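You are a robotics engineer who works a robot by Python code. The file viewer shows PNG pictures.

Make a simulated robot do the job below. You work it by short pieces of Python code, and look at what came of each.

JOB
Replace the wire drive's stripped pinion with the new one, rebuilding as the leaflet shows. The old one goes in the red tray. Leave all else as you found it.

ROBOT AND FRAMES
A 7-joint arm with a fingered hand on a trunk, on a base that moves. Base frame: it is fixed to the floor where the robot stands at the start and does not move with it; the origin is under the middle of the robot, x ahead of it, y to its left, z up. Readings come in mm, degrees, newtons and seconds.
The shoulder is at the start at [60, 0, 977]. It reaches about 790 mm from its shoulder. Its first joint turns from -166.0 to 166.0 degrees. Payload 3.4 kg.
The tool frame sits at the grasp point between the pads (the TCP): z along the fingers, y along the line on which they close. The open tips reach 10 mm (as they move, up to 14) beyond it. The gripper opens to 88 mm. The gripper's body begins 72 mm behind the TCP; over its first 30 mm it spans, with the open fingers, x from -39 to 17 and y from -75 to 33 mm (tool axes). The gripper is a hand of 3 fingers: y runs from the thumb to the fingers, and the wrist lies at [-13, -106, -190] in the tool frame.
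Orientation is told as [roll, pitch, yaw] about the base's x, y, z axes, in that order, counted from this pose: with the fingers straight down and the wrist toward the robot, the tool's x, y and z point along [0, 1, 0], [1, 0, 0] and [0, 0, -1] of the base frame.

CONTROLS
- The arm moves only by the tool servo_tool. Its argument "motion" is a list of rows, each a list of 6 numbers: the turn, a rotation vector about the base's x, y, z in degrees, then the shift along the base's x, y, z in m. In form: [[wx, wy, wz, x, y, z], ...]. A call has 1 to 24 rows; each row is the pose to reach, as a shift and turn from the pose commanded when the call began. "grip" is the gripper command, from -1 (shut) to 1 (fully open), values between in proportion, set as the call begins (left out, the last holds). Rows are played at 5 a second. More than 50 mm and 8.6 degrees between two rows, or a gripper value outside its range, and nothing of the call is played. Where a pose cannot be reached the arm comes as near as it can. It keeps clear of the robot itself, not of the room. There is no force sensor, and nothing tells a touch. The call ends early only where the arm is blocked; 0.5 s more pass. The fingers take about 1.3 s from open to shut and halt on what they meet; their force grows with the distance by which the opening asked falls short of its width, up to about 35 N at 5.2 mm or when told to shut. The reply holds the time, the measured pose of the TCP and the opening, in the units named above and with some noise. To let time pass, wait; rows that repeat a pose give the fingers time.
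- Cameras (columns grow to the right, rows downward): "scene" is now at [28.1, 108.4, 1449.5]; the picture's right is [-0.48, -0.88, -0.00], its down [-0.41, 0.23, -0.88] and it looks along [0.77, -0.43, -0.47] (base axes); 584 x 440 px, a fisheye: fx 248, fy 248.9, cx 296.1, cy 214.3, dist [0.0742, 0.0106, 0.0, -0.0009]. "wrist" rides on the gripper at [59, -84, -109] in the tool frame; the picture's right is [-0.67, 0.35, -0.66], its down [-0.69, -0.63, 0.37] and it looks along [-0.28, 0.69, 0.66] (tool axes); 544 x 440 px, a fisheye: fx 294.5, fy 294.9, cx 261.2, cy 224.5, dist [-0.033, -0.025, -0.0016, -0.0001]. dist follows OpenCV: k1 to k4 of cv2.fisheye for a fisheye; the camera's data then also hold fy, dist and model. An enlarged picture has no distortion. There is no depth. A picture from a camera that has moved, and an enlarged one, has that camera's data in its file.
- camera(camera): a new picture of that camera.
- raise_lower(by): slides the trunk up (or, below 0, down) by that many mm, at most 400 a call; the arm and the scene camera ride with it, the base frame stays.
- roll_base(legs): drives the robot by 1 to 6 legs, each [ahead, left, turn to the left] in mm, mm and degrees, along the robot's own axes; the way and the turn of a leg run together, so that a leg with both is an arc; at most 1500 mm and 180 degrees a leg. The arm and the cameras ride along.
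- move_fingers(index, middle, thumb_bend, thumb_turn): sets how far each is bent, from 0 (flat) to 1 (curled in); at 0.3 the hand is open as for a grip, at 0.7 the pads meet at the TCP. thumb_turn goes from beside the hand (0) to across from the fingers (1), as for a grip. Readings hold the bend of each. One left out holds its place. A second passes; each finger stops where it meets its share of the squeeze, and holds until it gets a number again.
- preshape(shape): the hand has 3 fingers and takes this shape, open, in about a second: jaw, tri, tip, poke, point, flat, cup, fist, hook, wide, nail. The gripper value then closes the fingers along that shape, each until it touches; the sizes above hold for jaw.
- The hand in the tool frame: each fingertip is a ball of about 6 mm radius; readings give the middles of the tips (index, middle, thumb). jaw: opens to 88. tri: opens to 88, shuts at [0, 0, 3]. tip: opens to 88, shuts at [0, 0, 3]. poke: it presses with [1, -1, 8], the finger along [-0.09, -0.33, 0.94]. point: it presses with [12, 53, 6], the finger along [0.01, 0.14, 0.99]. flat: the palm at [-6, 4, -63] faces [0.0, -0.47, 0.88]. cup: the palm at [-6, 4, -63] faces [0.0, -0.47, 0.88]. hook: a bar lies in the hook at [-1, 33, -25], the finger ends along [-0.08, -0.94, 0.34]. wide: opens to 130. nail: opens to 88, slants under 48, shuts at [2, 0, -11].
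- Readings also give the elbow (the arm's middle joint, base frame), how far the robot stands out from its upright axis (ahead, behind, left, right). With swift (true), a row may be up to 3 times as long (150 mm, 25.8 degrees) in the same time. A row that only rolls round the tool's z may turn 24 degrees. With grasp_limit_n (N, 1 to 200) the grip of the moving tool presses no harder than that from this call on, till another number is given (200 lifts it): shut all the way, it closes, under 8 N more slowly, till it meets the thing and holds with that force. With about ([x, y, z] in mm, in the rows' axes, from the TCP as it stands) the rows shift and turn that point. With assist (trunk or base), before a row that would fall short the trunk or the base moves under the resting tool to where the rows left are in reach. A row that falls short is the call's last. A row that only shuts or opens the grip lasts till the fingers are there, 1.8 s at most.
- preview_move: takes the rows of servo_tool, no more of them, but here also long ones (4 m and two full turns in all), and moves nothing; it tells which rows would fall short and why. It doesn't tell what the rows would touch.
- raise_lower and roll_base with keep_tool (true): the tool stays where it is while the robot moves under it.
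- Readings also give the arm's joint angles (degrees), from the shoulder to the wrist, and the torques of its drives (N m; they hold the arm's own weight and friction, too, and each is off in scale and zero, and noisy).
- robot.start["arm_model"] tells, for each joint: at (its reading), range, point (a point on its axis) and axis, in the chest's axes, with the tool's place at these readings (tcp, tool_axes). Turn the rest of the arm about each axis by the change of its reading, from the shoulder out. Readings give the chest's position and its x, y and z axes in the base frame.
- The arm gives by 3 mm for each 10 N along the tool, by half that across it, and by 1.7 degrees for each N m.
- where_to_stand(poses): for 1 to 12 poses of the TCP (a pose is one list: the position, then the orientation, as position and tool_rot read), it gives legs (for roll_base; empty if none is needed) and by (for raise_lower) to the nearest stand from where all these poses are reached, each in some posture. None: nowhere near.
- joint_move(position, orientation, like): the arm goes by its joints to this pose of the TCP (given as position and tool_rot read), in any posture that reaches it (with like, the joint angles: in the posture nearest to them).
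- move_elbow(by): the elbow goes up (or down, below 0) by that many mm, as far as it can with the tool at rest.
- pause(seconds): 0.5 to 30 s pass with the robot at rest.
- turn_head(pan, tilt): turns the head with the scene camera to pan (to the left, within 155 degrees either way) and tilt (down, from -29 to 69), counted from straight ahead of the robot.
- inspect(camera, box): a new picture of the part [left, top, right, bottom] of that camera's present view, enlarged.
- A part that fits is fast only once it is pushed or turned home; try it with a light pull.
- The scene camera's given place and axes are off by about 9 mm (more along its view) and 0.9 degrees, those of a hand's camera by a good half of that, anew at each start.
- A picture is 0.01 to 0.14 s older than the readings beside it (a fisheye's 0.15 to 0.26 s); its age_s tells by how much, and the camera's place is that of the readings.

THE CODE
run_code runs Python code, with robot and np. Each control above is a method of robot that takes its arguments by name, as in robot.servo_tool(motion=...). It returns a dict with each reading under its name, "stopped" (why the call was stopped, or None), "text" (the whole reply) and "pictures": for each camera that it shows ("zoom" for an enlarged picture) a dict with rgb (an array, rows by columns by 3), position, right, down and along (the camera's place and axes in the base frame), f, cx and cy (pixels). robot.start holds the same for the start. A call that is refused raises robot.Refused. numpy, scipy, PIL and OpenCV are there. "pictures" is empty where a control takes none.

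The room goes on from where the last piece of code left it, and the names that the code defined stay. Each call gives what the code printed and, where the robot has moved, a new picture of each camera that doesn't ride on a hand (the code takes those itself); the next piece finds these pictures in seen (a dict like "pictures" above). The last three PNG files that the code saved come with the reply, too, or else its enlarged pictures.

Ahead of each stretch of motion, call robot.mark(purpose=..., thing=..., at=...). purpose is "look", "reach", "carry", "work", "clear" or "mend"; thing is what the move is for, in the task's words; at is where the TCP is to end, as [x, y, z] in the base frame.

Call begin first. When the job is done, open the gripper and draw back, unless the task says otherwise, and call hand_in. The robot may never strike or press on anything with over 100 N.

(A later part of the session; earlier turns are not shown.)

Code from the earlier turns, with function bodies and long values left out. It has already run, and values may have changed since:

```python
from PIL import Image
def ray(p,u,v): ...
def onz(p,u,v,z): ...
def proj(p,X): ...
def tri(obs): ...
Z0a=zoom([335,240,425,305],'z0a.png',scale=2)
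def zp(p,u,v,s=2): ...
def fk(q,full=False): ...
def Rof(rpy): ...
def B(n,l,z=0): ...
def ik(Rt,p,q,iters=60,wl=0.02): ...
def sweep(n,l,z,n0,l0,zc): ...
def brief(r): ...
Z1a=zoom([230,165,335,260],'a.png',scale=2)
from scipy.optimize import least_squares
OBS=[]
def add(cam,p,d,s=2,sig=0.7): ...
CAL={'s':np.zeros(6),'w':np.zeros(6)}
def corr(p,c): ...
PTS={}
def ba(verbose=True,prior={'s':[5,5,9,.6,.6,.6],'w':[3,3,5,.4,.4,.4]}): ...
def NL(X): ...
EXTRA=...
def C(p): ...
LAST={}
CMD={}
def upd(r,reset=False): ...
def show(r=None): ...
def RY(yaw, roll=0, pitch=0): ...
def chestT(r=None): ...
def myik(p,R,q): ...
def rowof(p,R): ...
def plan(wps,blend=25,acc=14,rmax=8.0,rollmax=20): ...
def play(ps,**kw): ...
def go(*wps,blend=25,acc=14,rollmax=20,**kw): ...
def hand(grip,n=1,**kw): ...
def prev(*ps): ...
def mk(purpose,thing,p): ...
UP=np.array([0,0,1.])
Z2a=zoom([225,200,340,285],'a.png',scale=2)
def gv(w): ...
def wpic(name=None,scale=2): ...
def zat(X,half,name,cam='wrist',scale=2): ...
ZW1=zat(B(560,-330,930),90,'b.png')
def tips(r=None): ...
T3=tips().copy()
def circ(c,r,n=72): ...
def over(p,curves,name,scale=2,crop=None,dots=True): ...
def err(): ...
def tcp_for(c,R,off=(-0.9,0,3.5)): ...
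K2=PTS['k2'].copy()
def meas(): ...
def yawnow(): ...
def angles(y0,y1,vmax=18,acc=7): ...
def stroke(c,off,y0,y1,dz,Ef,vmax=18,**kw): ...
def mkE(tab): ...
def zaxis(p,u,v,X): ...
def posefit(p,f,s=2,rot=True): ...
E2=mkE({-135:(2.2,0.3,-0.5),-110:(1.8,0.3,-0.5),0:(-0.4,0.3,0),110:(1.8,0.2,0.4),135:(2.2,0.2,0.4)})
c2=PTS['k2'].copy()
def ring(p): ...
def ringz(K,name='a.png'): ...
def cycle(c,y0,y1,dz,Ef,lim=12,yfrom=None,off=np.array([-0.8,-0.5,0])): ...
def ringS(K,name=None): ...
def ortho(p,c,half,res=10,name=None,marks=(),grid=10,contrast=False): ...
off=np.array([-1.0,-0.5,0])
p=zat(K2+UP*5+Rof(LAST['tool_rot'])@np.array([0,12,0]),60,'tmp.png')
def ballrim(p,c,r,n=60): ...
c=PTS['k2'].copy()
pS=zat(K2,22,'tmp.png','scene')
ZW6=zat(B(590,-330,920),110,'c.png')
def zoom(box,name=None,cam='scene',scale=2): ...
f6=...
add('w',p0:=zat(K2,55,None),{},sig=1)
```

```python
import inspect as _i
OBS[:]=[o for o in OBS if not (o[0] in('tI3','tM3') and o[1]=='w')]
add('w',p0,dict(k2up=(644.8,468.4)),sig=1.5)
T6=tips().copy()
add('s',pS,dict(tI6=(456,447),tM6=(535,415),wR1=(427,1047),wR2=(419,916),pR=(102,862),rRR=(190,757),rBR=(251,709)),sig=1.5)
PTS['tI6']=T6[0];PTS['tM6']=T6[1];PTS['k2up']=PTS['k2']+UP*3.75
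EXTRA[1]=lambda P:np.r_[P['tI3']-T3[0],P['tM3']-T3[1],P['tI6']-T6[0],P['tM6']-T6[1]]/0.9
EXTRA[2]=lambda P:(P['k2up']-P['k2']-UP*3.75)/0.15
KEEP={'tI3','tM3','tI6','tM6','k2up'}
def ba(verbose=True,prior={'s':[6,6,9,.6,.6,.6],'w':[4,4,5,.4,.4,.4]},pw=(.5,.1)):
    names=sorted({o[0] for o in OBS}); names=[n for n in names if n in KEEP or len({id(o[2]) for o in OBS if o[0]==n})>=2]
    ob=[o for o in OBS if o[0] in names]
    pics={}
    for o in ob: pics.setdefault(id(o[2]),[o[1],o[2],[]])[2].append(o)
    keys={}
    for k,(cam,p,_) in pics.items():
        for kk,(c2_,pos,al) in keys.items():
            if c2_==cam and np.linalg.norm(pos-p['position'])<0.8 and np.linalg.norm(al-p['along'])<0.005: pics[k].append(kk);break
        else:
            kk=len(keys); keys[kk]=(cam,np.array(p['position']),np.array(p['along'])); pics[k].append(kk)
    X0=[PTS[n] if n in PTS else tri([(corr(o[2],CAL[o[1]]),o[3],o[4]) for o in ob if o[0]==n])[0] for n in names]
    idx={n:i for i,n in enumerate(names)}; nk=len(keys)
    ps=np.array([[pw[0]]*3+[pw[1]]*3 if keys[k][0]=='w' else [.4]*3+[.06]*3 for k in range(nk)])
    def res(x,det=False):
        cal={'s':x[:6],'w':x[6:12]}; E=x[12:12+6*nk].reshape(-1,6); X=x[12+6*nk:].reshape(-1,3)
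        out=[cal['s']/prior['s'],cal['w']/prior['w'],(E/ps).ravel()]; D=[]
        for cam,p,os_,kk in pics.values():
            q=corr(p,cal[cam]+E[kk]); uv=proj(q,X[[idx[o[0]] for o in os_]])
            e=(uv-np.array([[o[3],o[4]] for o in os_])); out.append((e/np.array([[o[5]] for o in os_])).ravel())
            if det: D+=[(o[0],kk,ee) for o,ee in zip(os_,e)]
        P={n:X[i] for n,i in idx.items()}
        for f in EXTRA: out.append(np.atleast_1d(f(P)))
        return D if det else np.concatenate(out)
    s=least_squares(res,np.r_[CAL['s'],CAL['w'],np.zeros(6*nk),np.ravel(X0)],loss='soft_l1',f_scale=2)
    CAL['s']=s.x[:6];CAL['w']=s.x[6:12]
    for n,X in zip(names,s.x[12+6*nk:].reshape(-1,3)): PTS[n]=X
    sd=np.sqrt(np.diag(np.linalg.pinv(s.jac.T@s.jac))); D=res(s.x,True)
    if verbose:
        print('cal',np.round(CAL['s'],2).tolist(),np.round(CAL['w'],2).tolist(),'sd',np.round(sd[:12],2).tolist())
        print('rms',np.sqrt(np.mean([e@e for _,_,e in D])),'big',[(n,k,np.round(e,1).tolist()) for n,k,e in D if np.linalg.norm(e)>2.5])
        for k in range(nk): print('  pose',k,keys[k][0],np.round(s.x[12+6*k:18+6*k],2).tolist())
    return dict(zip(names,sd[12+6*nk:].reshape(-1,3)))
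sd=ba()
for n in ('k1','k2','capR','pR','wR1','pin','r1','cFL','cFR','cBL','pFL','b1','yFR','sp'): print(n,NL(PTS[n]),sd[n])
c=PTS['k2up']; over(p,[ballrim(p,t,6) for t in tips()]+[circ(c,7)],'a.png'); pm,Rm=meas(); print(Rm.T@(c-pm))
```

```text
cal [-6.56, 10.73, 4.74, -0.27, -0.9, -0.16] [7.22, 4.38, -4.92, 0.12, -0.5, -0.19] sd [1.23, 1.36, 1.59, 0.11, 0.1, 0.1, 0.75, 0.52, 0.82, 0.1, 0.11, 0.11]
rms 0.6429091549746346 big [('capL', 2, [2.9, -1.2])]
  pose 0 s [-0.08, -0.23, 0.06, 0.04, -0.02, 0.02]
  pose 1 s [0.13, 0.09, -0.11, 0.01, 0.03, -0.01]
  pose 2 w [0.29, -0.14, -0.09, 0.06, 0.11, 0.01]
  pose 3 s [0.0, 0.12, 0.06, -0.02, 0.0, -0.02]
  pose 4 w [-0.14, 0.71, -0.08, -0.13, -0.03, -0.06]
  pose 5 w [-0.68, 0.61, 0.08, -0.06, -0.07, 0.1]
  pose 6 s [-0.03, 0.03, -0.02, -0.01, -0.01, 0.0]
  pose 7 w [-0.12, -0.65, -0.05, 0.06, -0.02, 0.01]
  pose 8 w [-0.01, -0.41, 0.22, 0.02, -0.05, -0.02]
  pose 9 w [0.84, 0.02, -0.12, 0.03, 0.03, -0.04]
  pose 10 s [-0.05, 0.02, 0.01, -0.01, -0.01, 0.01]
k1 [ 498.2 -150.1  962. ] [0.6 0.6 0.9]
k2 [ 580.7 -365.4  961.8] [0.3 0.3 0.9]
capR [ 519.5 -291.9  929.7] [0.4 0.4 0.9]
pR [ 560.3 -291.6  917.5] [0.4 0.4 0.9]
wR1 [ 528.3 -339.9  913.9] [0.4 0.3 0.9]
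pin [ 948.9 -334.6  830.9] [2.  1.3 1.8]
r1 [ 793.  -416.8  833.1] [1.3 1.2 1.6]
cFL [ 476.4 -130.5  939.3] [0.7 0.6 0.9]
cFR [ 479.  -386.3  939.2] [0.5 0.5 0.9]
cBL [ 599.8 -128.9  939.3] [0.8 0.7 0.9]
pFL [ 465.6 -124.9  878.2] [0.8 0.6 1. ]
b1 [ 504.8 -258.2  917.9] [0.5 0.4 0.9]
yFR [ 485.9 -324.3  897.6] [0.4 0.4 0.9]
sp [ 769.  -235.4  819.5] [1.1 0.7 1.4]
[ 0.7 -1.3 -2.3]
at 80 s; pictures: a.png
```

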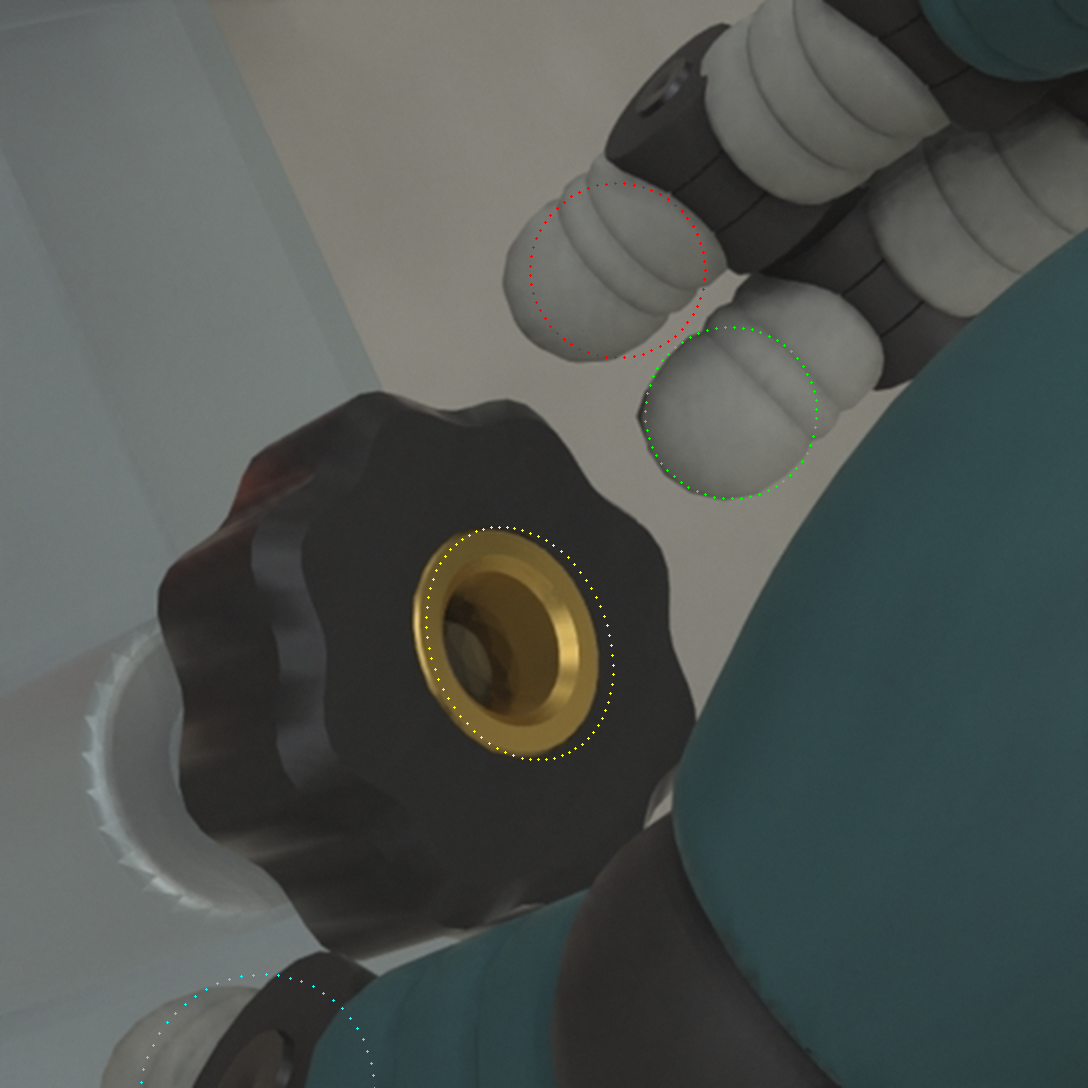

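```python
def shift(d,tool=False,v=10,**kw):
    d=np.array(d,float); d=CMD['R']@d if tool else B(*d)
    return go((CMD['p']+d,CMD['R'],v),**kw)
def st(): show(); print('   tips',LAST['fingertips'],'tau',LAST['joint torques'])
shift((2.0,-1.0,0.5),tool=True,grip=-1,grasp_limit_n=12); st()
if LAST['width']>30: hand(-1); st()
G_nut2=(meas(),CMD['p'].copy(),CMD['R'].copy(),LAST['fingertips']); ringz(K2,'a.png')
mk('carry','right nut',CMD['p']+UP*10)
shift((0,0,10),v=4); st(); ringz(K2,'b.png')
```

```text
t 80.8 stop None NL [579.33, -363.16, 962.8] rot [-0.1, 0.3, 10.7] err [0.47, 0.17, 1.11] w 34.1 q [19.4, -3.6, 26.9, 123.3, 30.7, 28.4, -44.2] chest z 1017.8
   tips [[5.2, 21.1, 3.0], [-8.7, 22.1, 3.5], [0.4, -23.2, 2.3]] tau [0.47, -4.24, -0.45, -4.74, 0.3, -0.3, 0.03]
t 81.6 stop None NL [579.27, -362.97, 962.6] rot [-0.1, 0.3, 10.7] err [0.41, 0.36, 0.91] w 27.1 q [19.4, -3.6, 26.9, 123.4, 30.7, 28.4, -44.3] chest z 1017.8
   tips [[4.7, 17.4, 3.5], [-10.0, 19.0, 2.6], [0.0, -18.3, 2.6]] tau [0.64, -3.73, -0.43, -4.98, 0.08, -0.34, 0.06]
ring z 966.55 miss 0.49  ell 90 124 in tool [-3.1 -0.2 -3.9]
t 82.7 stop None NL [580.21, -364.56, 973.1] rot [-0.1, 0.2, 10.7] err [1.35, -1.22, 1.41] w 26.0 q [19.5, -4.7, 26.8, 122.3, 30.0, 30.3, -43.1] chest z 1017.8
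   tips [[4.8, 17.3, 3.6], [-9.5, 18.3, 3.4], [0.0, -18.3, 2.6]] tau [0.73, -4.3, -0.83, -5.33, 0.1, -0.2, 0.07]
ring z 975.77 miss 0.22  ell 90 121 in tool [-0.7  0.1 -2.7]
at 83 s; pictures: scene, a.png, b.png
```

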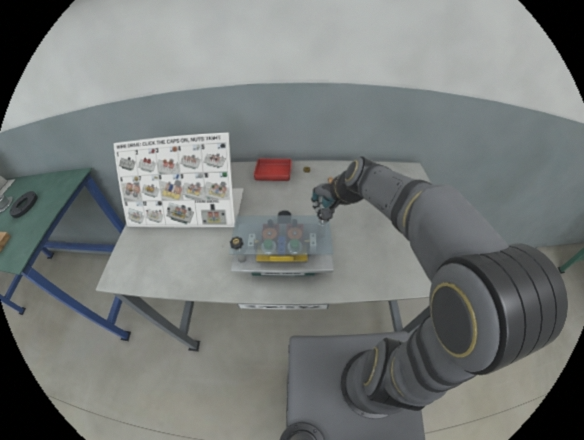

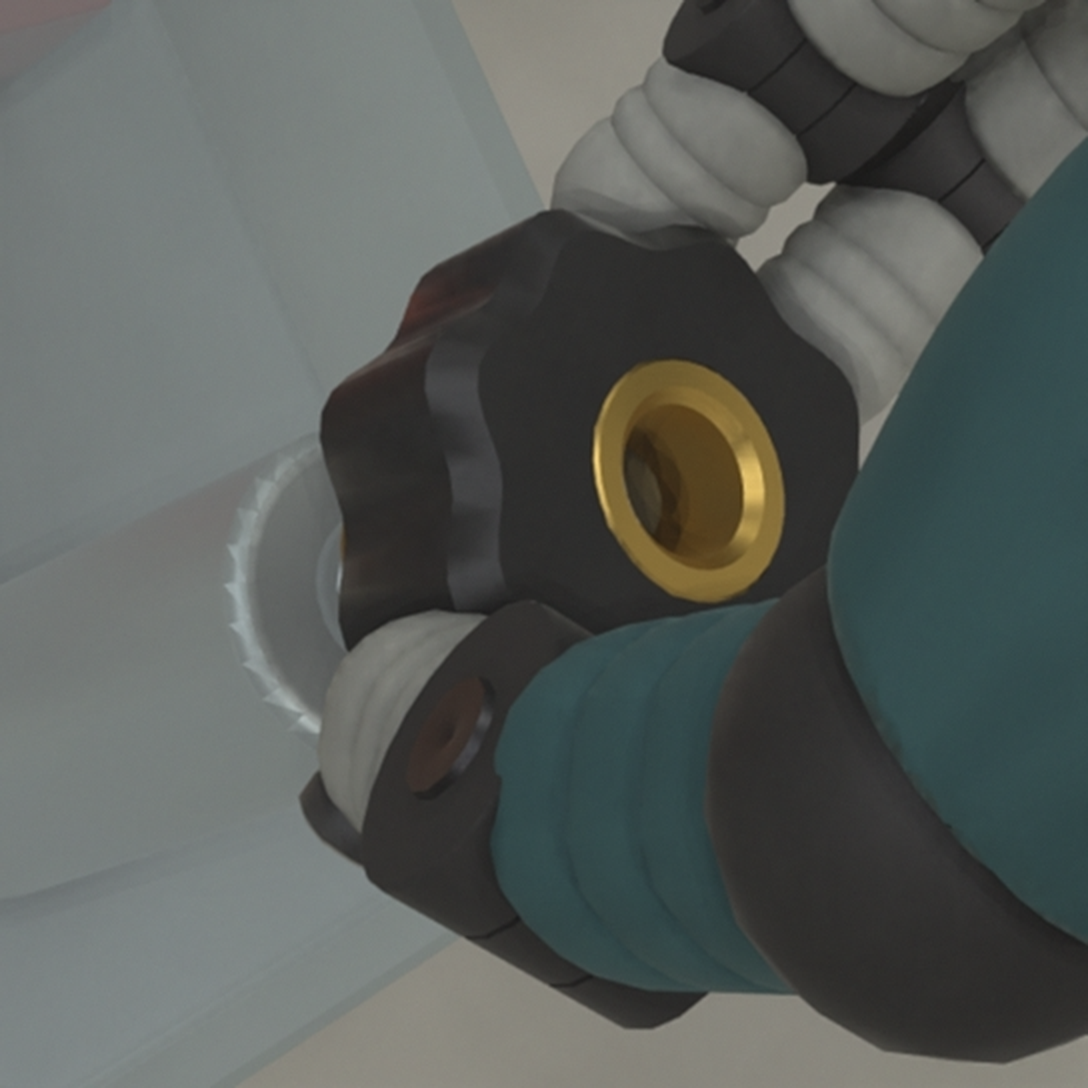

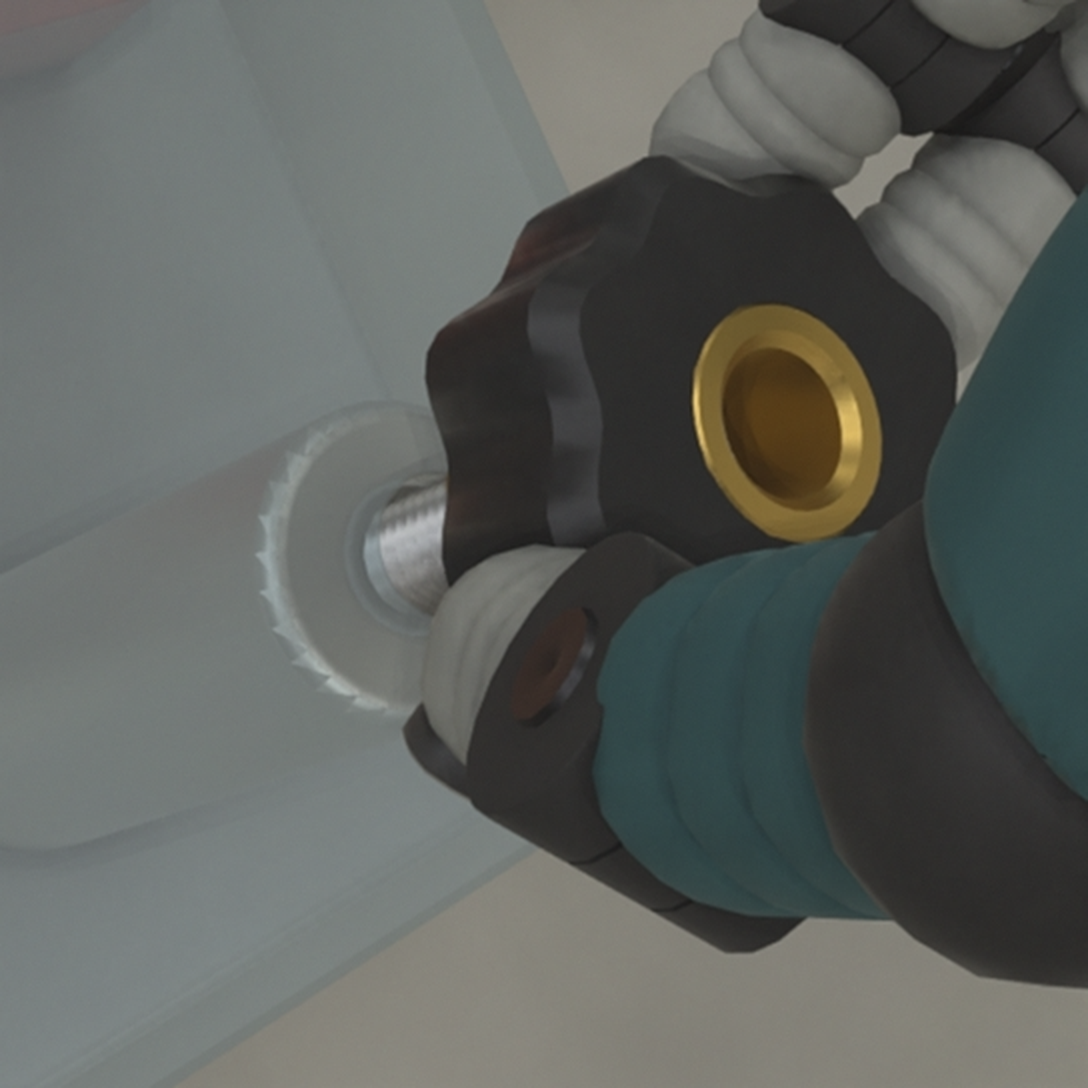

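```python
zt=819.5
P_nut2=B(710,-600,zt+20)
mk('carry','right nut',P_nut2)
R=CMD['R']; p=CMD['p'].copy()
go((p+UP*22,R,8),(B(640,-470,1000),R,45),(P_nut2+UP*45,R,45),(P_nut2+UP*4,R,14),blend=25); st()
pz=zat(P_nut2-UP*10,60,'a.png')
```

```text
t 86.2 stop None NL [710.74, -597.76, 844.3] rot [0.0, 0.0, 10.6] err [0.74, 2.24, 0.8] w 25.5 q [36.8, 43.6, 18.2, 83.2, 30.1, 36.0, -76.8] chest z 1017.4
   tips [[6.4, 16.1, 2.7], [-9.5, 18.3, 3.4], [0.0, -18.3, 2.6]] tau [0.5, -10.28, 1.68, -4.89, 0.31, -0.04, 0.05]
at 86 s; pictures: scene, a.png
```

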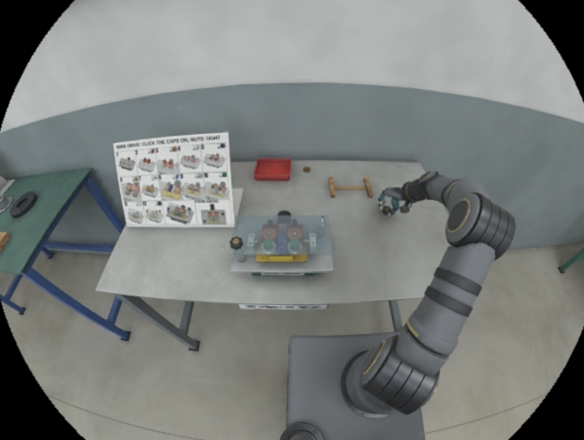

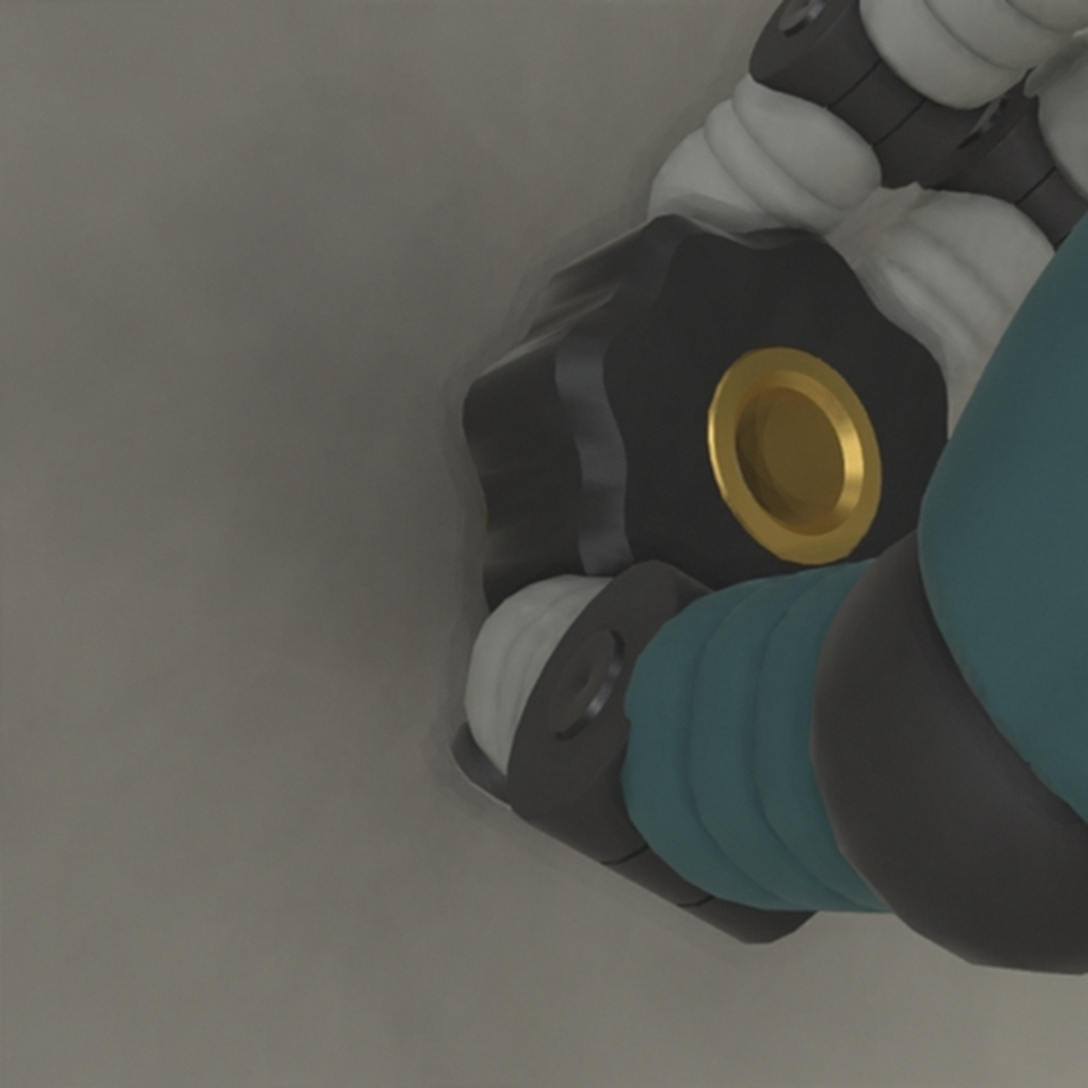

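```python
def tau(): return np.array(LAST['joint torques'])
def force(t0,t1=None):
    t1=tau() if t1 is None else t1
    R,t,pts,axs=fk(np.array(LAST['joint angles']),True); J=np.cross(axs,(t-pts)/1000)
    w=1/np.array([.5,.6,.4,.4,.15,.15,.08])
    F=-np.linalg.lstsq(J*w[:,None],(t1-t0)*w,rcond=None)[0]
    return NL(chestT()[0]@F)   # force on the hand
t0=tau()
shift((0,0,-5.5),v=3); st(); print(force(t0))
pz2=zat(P_nut2-UP*10,60,'a.png'); print(ring(pz),ring(pz2),pz['cx'],pz['cy'],pz2['cx'],pz2['cy'])
```

```text
t 87.3 stop None NL [711.27, -600.64, 838.5] rot [0.0, 0.0, 10.6] err [1.27, -0.64, 0.5] w 25.5 q [36.9, 44.4, 18.3, 83.0, 30.1, 35.5, -77.3] chest z 1017.4
   tips [[6.4, 16.1, 2.7], [-9.5, 18.3, 3.4], [0.0, -18.3, 2.6]] tau [0.11, -10.27, 1.87, -4.9, 0.34, -0.14, 0.06]
[-0.9 -0.3  0.5]
(396.6239013671875, 227.1270294189453, 81.41580963134766, 110.93089294433594) (368.86578369140625, 246.77145385742188, 82.27975463867188, 112.14899444580078) 429.9 27.5 402.8 45.0
at 87 s; pictures: scene, a.png
```

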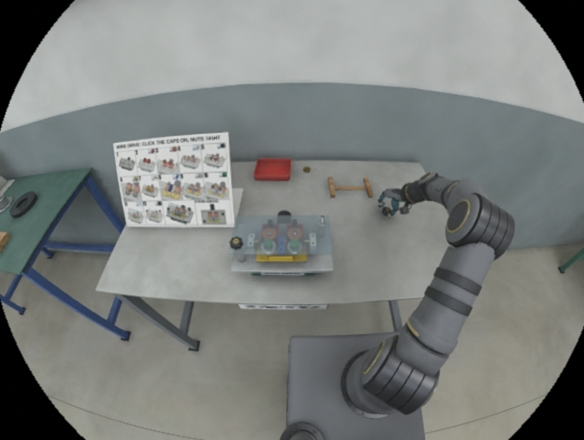

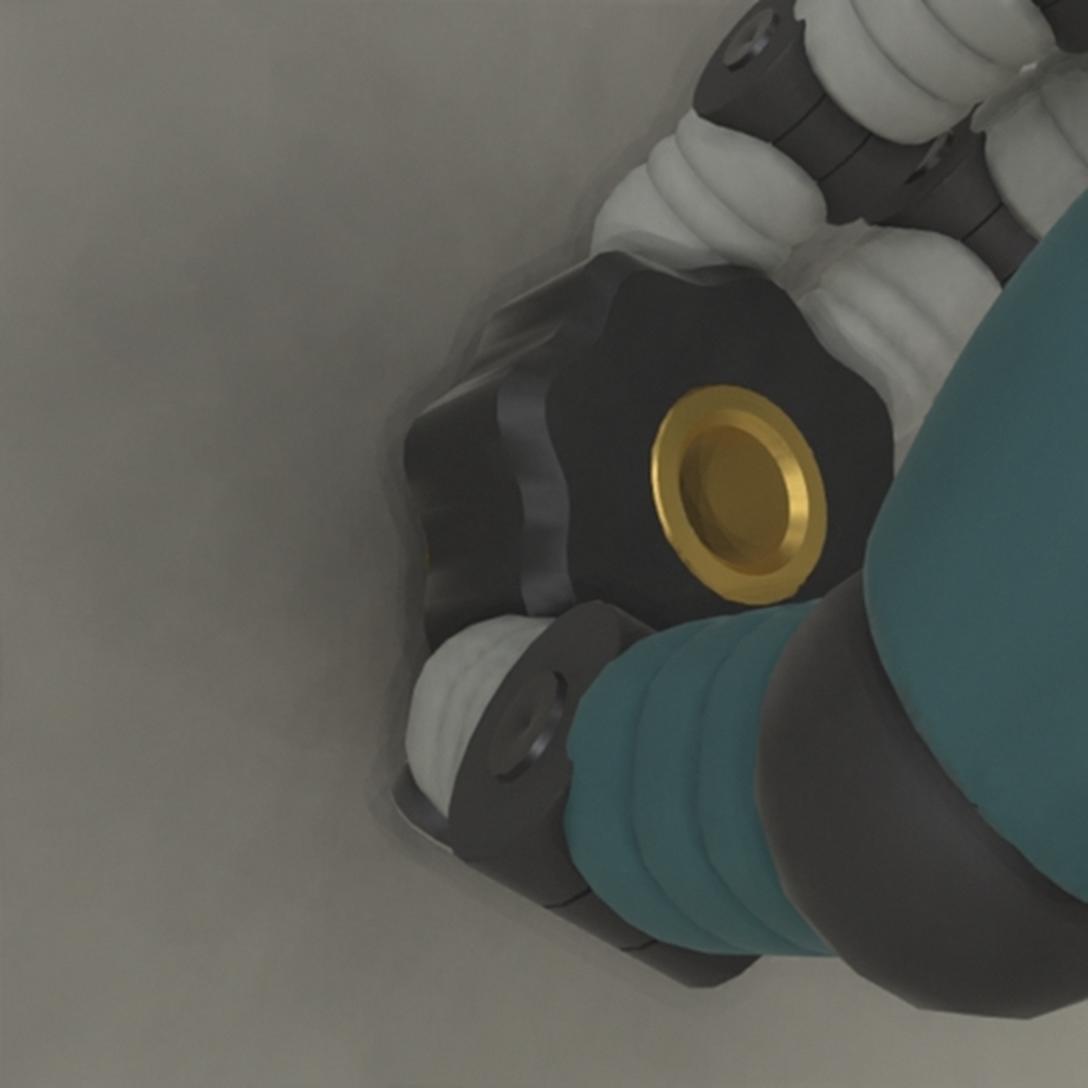

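```python
def touch(t0,step=1.5,n=4,thr=2.5):
    for i in range(n):
        play([(CMD['p']-UP*step,CMD['R'])]); F=force(t0)
        print('   z',LAST['position'][2],'NL',NL(LAST['position'])[:2],'err',NL(err()),'F',F,LAST['width'])
        if F[2]>thr or LAST['stopped']: return True
    return False
touch(t0); st()
pz3=zat(P_nut2-UP*10,60,'a.png')
```

```text
z 837.3 NL [ 711.5 -599.9] err [1.5 0.1 0.8] F [-0.2 -0.4  1.9] 25.5
   z 837.0 NL [ 711.4 -599.7] err [1.4 0.3 2. ] F [-0.4  0.   4.5] 25.5
t 88.3 stop None NL [711.37, -599.66, 837.0] rot [-0.1, 0.0, 10.7] err [1.37, 0.34, 2.0] w 25.5 q [36.9, 44.6, 18.4, 83.1, 30.2, 35.3, -77.5] chest z 1017.5
   tips [[5.3, 16.9, 3.0], [-9.5, 18.3, 3.4], [0.0, -18.3, 2.6]] tau [0.74, -8.34, 1.26, -3.31, 0.06, -0.1, 0.01]
at 88 s; pictures: scene, a.png
```

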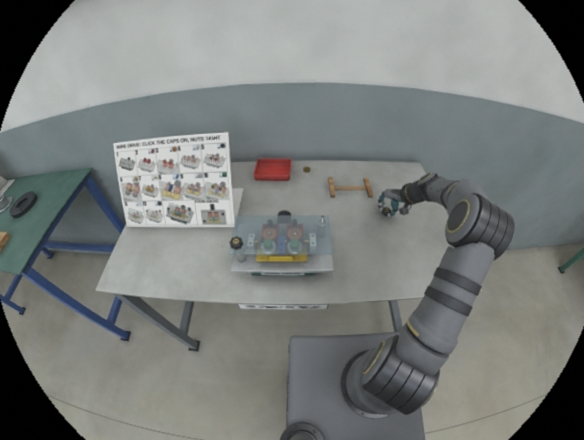

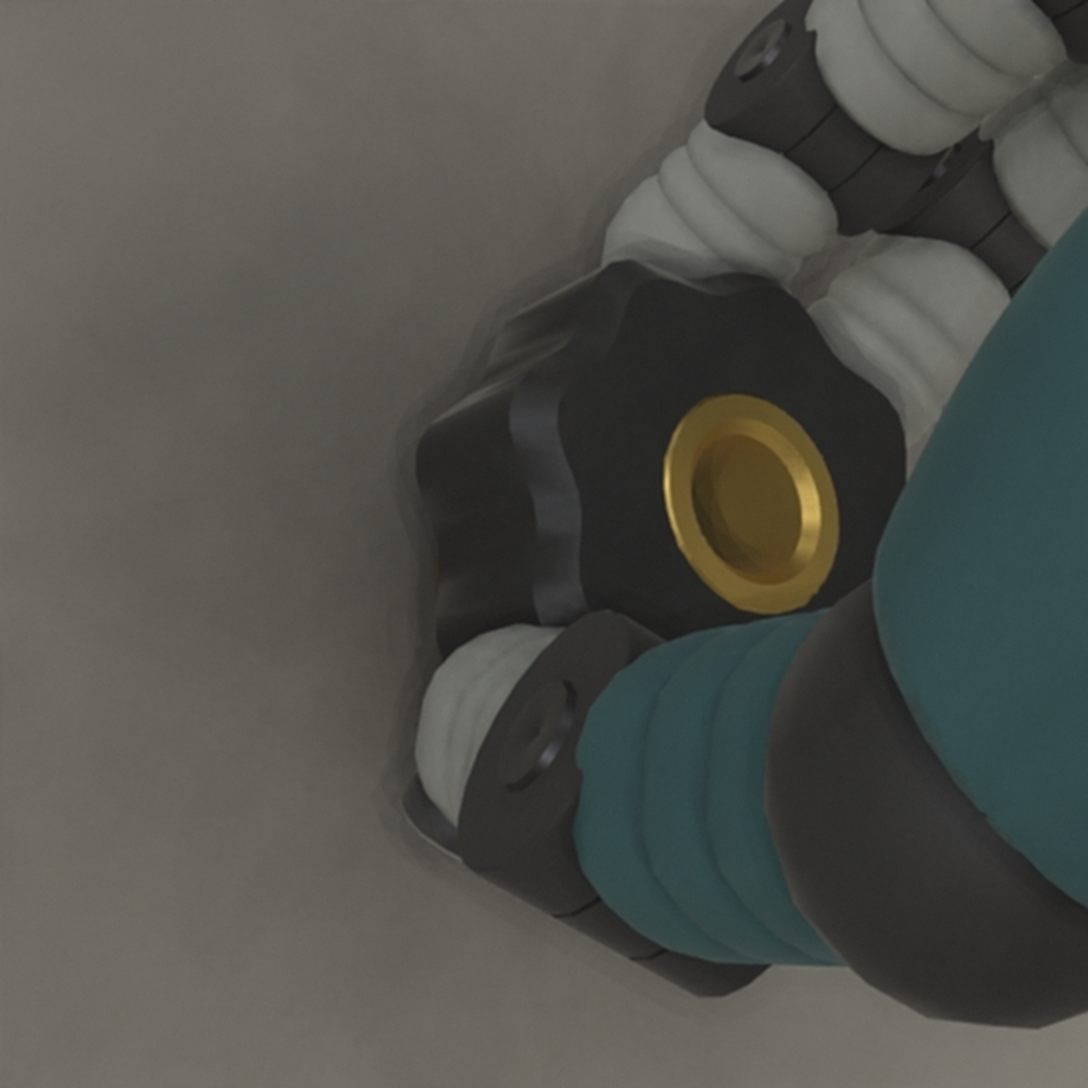

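```python
zt=817.7
PARK={}
def keep(name):
    PARK[name]=dict(p=meas()[0],Rm=meas()[1],cp=CMD['p'].copy(),R=CMD['R'].copy(),tips=LAST['fingertips'],w=LAST['width'],q=LAST['joint angles'])
keep('nut2')
mk('clear','right nut',CMD['p']+UP*60)
hand(gv(48)); st(); pz=zat(meas()[0],55,'a.png'); PARK['nut2']['pic']=pz; PARK['nut2']['popen']=meas()
u,v,a,b=ring(pz); X=onz(C(pz),u,v,zt+22.5); pm,Rm=meas(); print(NL(X),Rm.T@(X-pm),a,b)
c=PTS['k1'].copy(); c[2]=961
pS=zat(c,22,None,'scene'); ortho(pS,c,25,12,'b.png',marks=[(c,16.5)],contrast=True)
K1=PTS['k1'].copy(); K1[2]=958.5
prev((B(650,-500,1010),RY(20)),(K1+UP*50,RY(-60)),(K1,RY(-100)),(K1,RY(0)),(K1,RY(90)),(K1,RY(150)),(K1,RY(180)),(K1,RY(195)))
prev((B(650,-500,1010),RY(20)),(K1+UP*50,RY(-60)),(K1,RY(-100)),(K1,RY(-110)),(K1,RY(-120)))
```

```text
t 89.7 stop None NL [711.74, -600.49, 835.3] rot [0.0, 0.1, 10.6] err [1.74, -0.49, 0.3] w 46.8 q [37.0, 44.8, 18.4, 83.1, 30.2, 35.1, -77.6] chest z 1017.4
   tips [[4.4, 29.9, 3.4], [-8.8, 30.0, 2.8], [-0.3, -29.4, 2.3]] tau [0.47, -10.72, 1.75, -4.53, 0.31, -0.05, 0.09]
[ 714.1 -605.1  840.2] [-5.2 -0.2 -4.9] 92.5694808959961 126.99250030517578
every row is in reach
fingertips at the last pose, as now bent (base frame): [[397.0, -303.0, 955.0], [398.0, -289.0, 956.0], [457.0, -301.0, 957.0]]
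would fall short: row 4, 5 (row 4: joint 6 at its end (1 is at the shoulder); short by 1.0 mm and 3.0 degrees; the last pose is in reach with the trunk moved by 50.0 mm; with assist the robot looks for a place from which the rows are in reach)
fingertips at the last pose, as now bent (base frame): [[408.0, -323.0, 955.0], [399.0, -313.0, 956.0], [450.0, -279.0, 957.0]]
at 90 s; pictures: scene, a.png, b.png
```

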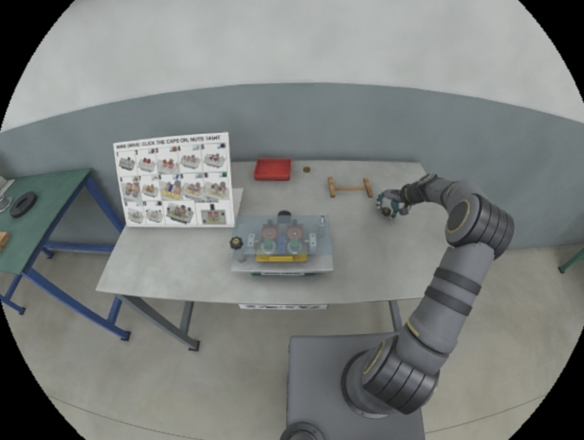

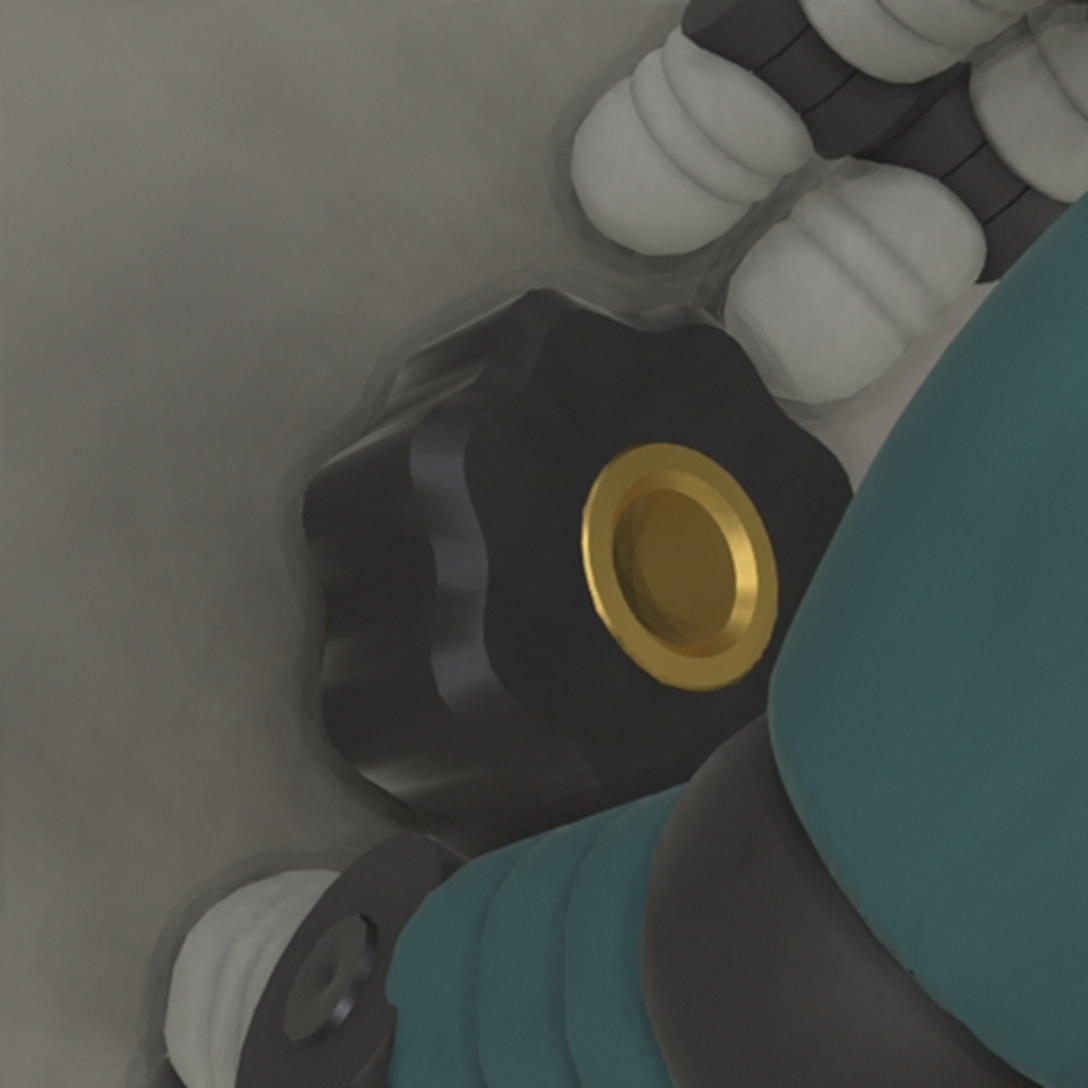

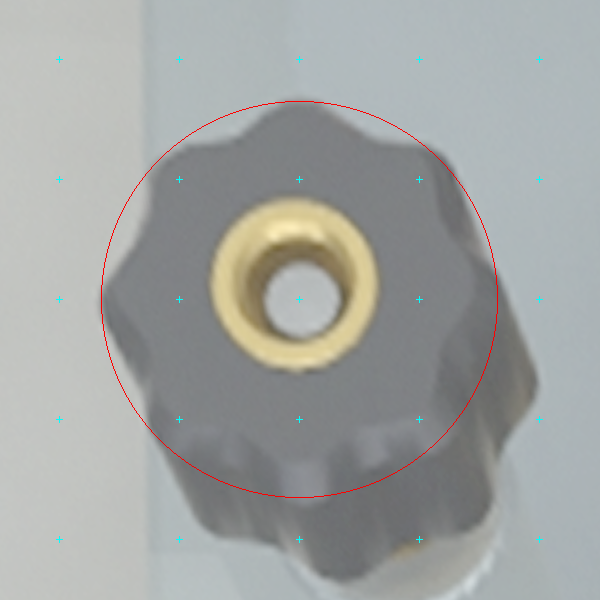

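```python
K1=PTS['k1'].copy(); K1[2]=958.8
offN=np.array([-1.5,-0.5,0]); R=RY(-97); T=K1-R@offN-B(1.0,0,0)
p=CMD['p'].copy()
go((p+UP*50,CMD['R'],25),(B(670,-520,1000),RY(15),45),(B(590,-330,1020),RY(-25),45),blend=40)
mk('reach','left nut',T)
go((T+UP*45,R,40),(T,R,14),blend=20); st()
print(ringz(PTS['k1'],'a.png')); print(ringS(PTS['k1'],'b.png'))
```

```text
t 96.2 stop None NL [504.02, -156.77, 1003.6] rot [0.0, 0.1, -113.0] err [5.42, -6.0, 44.8] w 47.2 q [-64.8, 45.5, -23.4, 50.1, -7.8, 115.3, 136.7] chest z 1016.1
   tips [[4.4, 29.9, 3.4], [-8.8, 30.0, 2.8], [-0.3, -29.4, 2.3]] tau [0.84, -10.47, -1.21, -4.61, -0.3, 0.38, 0.03]
ring z 962.51 miss 0.24  ell 64 86 in tool [-6.6 -6.2 41.1]
962.5092908584218
None
at 96 s; pictures: scene, a.png, b.png
```

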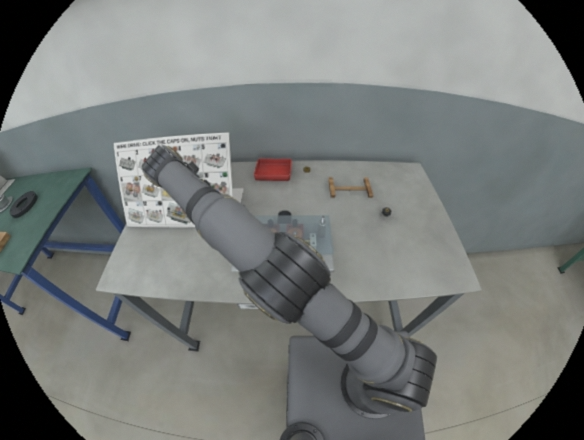

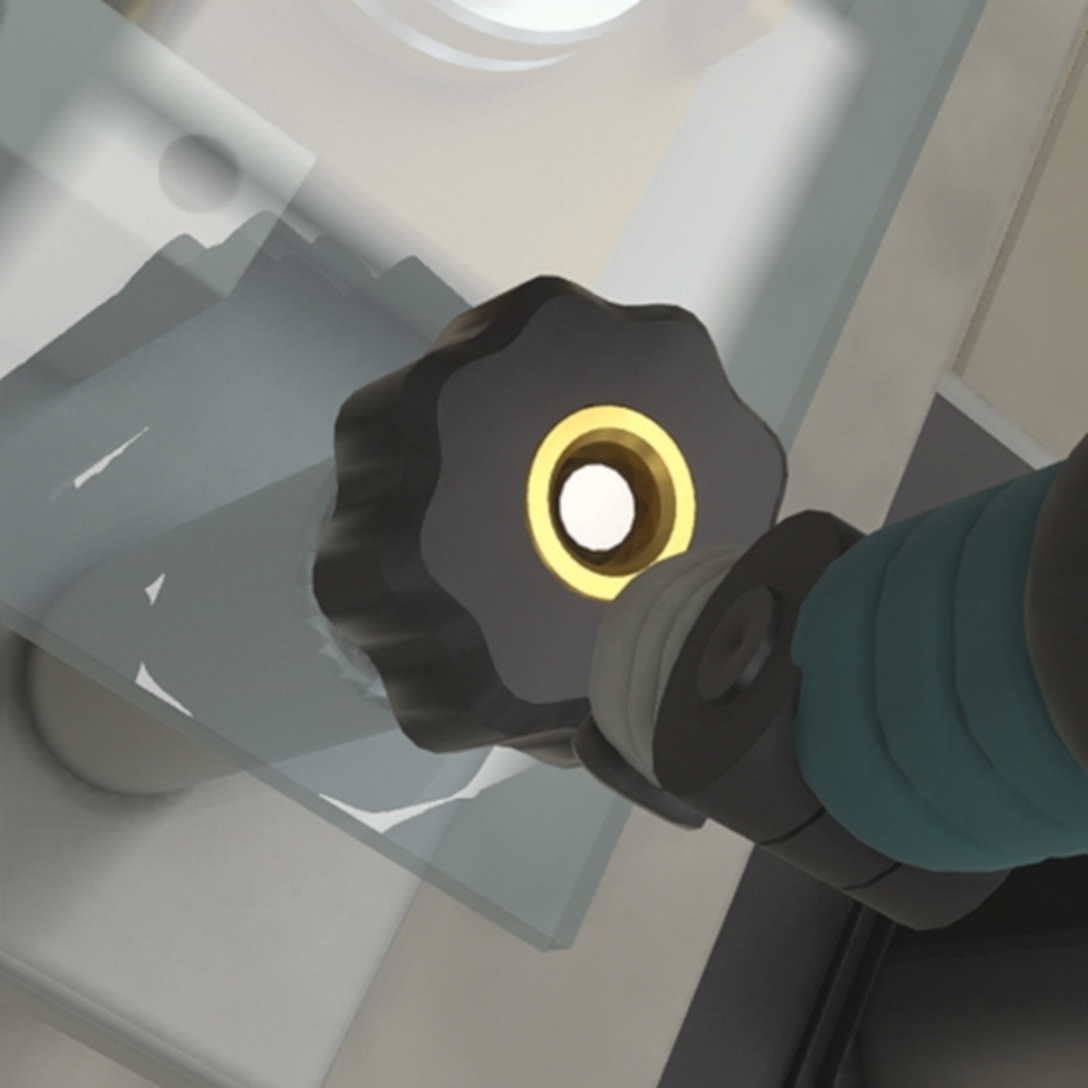

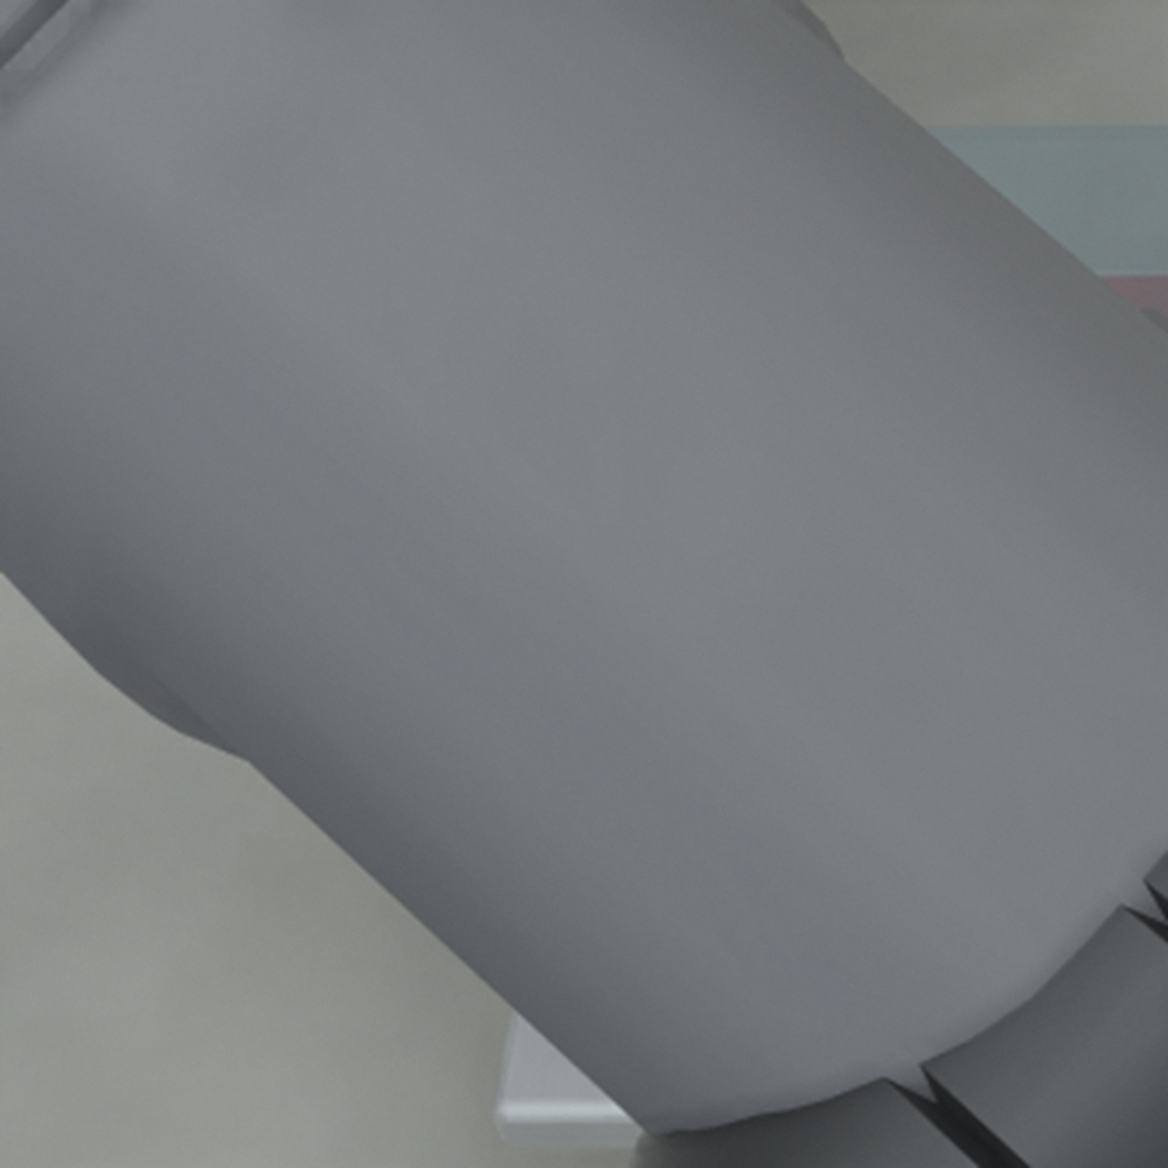

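```python
print(LAST['text']); print([k for k in LAST])
upd(dict(LAST),True)
R=RY(-88); T=K1-R@offN
prev((T+UP*30,R),(T,R),(K1,RY(0)),(K1,RY(90)),(K1,RY(150)),(K1,RY(192)),(K1,RY(200)),(K1,RY(100)),(K1,RY(0)),(K1,RY(-88)))
ZW7=zat(B(520,-200,925),100,'a.png')
```

```text
clock: 96.2
position: [429.3, -307.1, 1003.6]
tool_rot: [0.0, 0.1, -113.0]
width: 47.2
shape: jaw
bend: [0.48, 0.49, 0.49, 1.0]
fingertips: [[4.4, 29.9, 3.4], [-8.8, 30.0, 2.8], [-0.3, -29.4, 2.3]]
joint angles: [-64.8, 45.5, -23.4, 50.1, -7.8, 115.3, 136.7]
joint torques: [0.84, -10.47, -1.21, -4.61, -0.3, 0.38, 0.03]
elbow: [188.7, -362.0, 1176.5]
out of reach, approached as far as the arm can: row 11 (row 11: joint 6 at its end (1 is at the shoulder); short by 4.0 mm and 1.0 degrees)
joints allow a turn about the tool's z of: [0.0, -130.0]
trunk travel left (down, up): [-490.0, 100.0]
robot x, y, heading: [-18.3, -486.5, -18.7]
stands out: [456.0, 279.0, 480.0, 272.0]
chest position: [-21.7, -484.0, 1016.1]
chest axes: [[0.9484, -0.3171, 0.0004], [0.3171, 0.9484, -0.0013], [0.0001, 0.0014, 1.0]]
head pan, tilt: [-0.1, 48.0]
['stopped', 'text', 'clock', 'position', 'tool_rot', 'width', 'shape', 'bend', 'fingertips', 'joint angles', 'joint torques', 'elbow', 'out of reach, approached as far as the arm can', "joints allow a turn about the tool's z of", 'trunk travel left (down, up)', 'robot x, y, heading', 'stands out', 'chest position', 'chest axes', 'head pan, tilt', 'pictures']
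would fall short: row 4, 5, 6, 7, 8, 9 (row 4: joint 6 at its end (1 is at the shoulder); short by 1.0 mm and 161.0 degrees; another posture of the arm reaches the last pose; with assist the robot looks for a place from which the rows are in reach)
fingertips at the last pose, as now bent (base frame): [[421.0, -330.0, 955.0], [408.0, -326.0, 956.0], [433.0, -271.0, 957.0]]
at 96 s; pictures: scene, a.png
```

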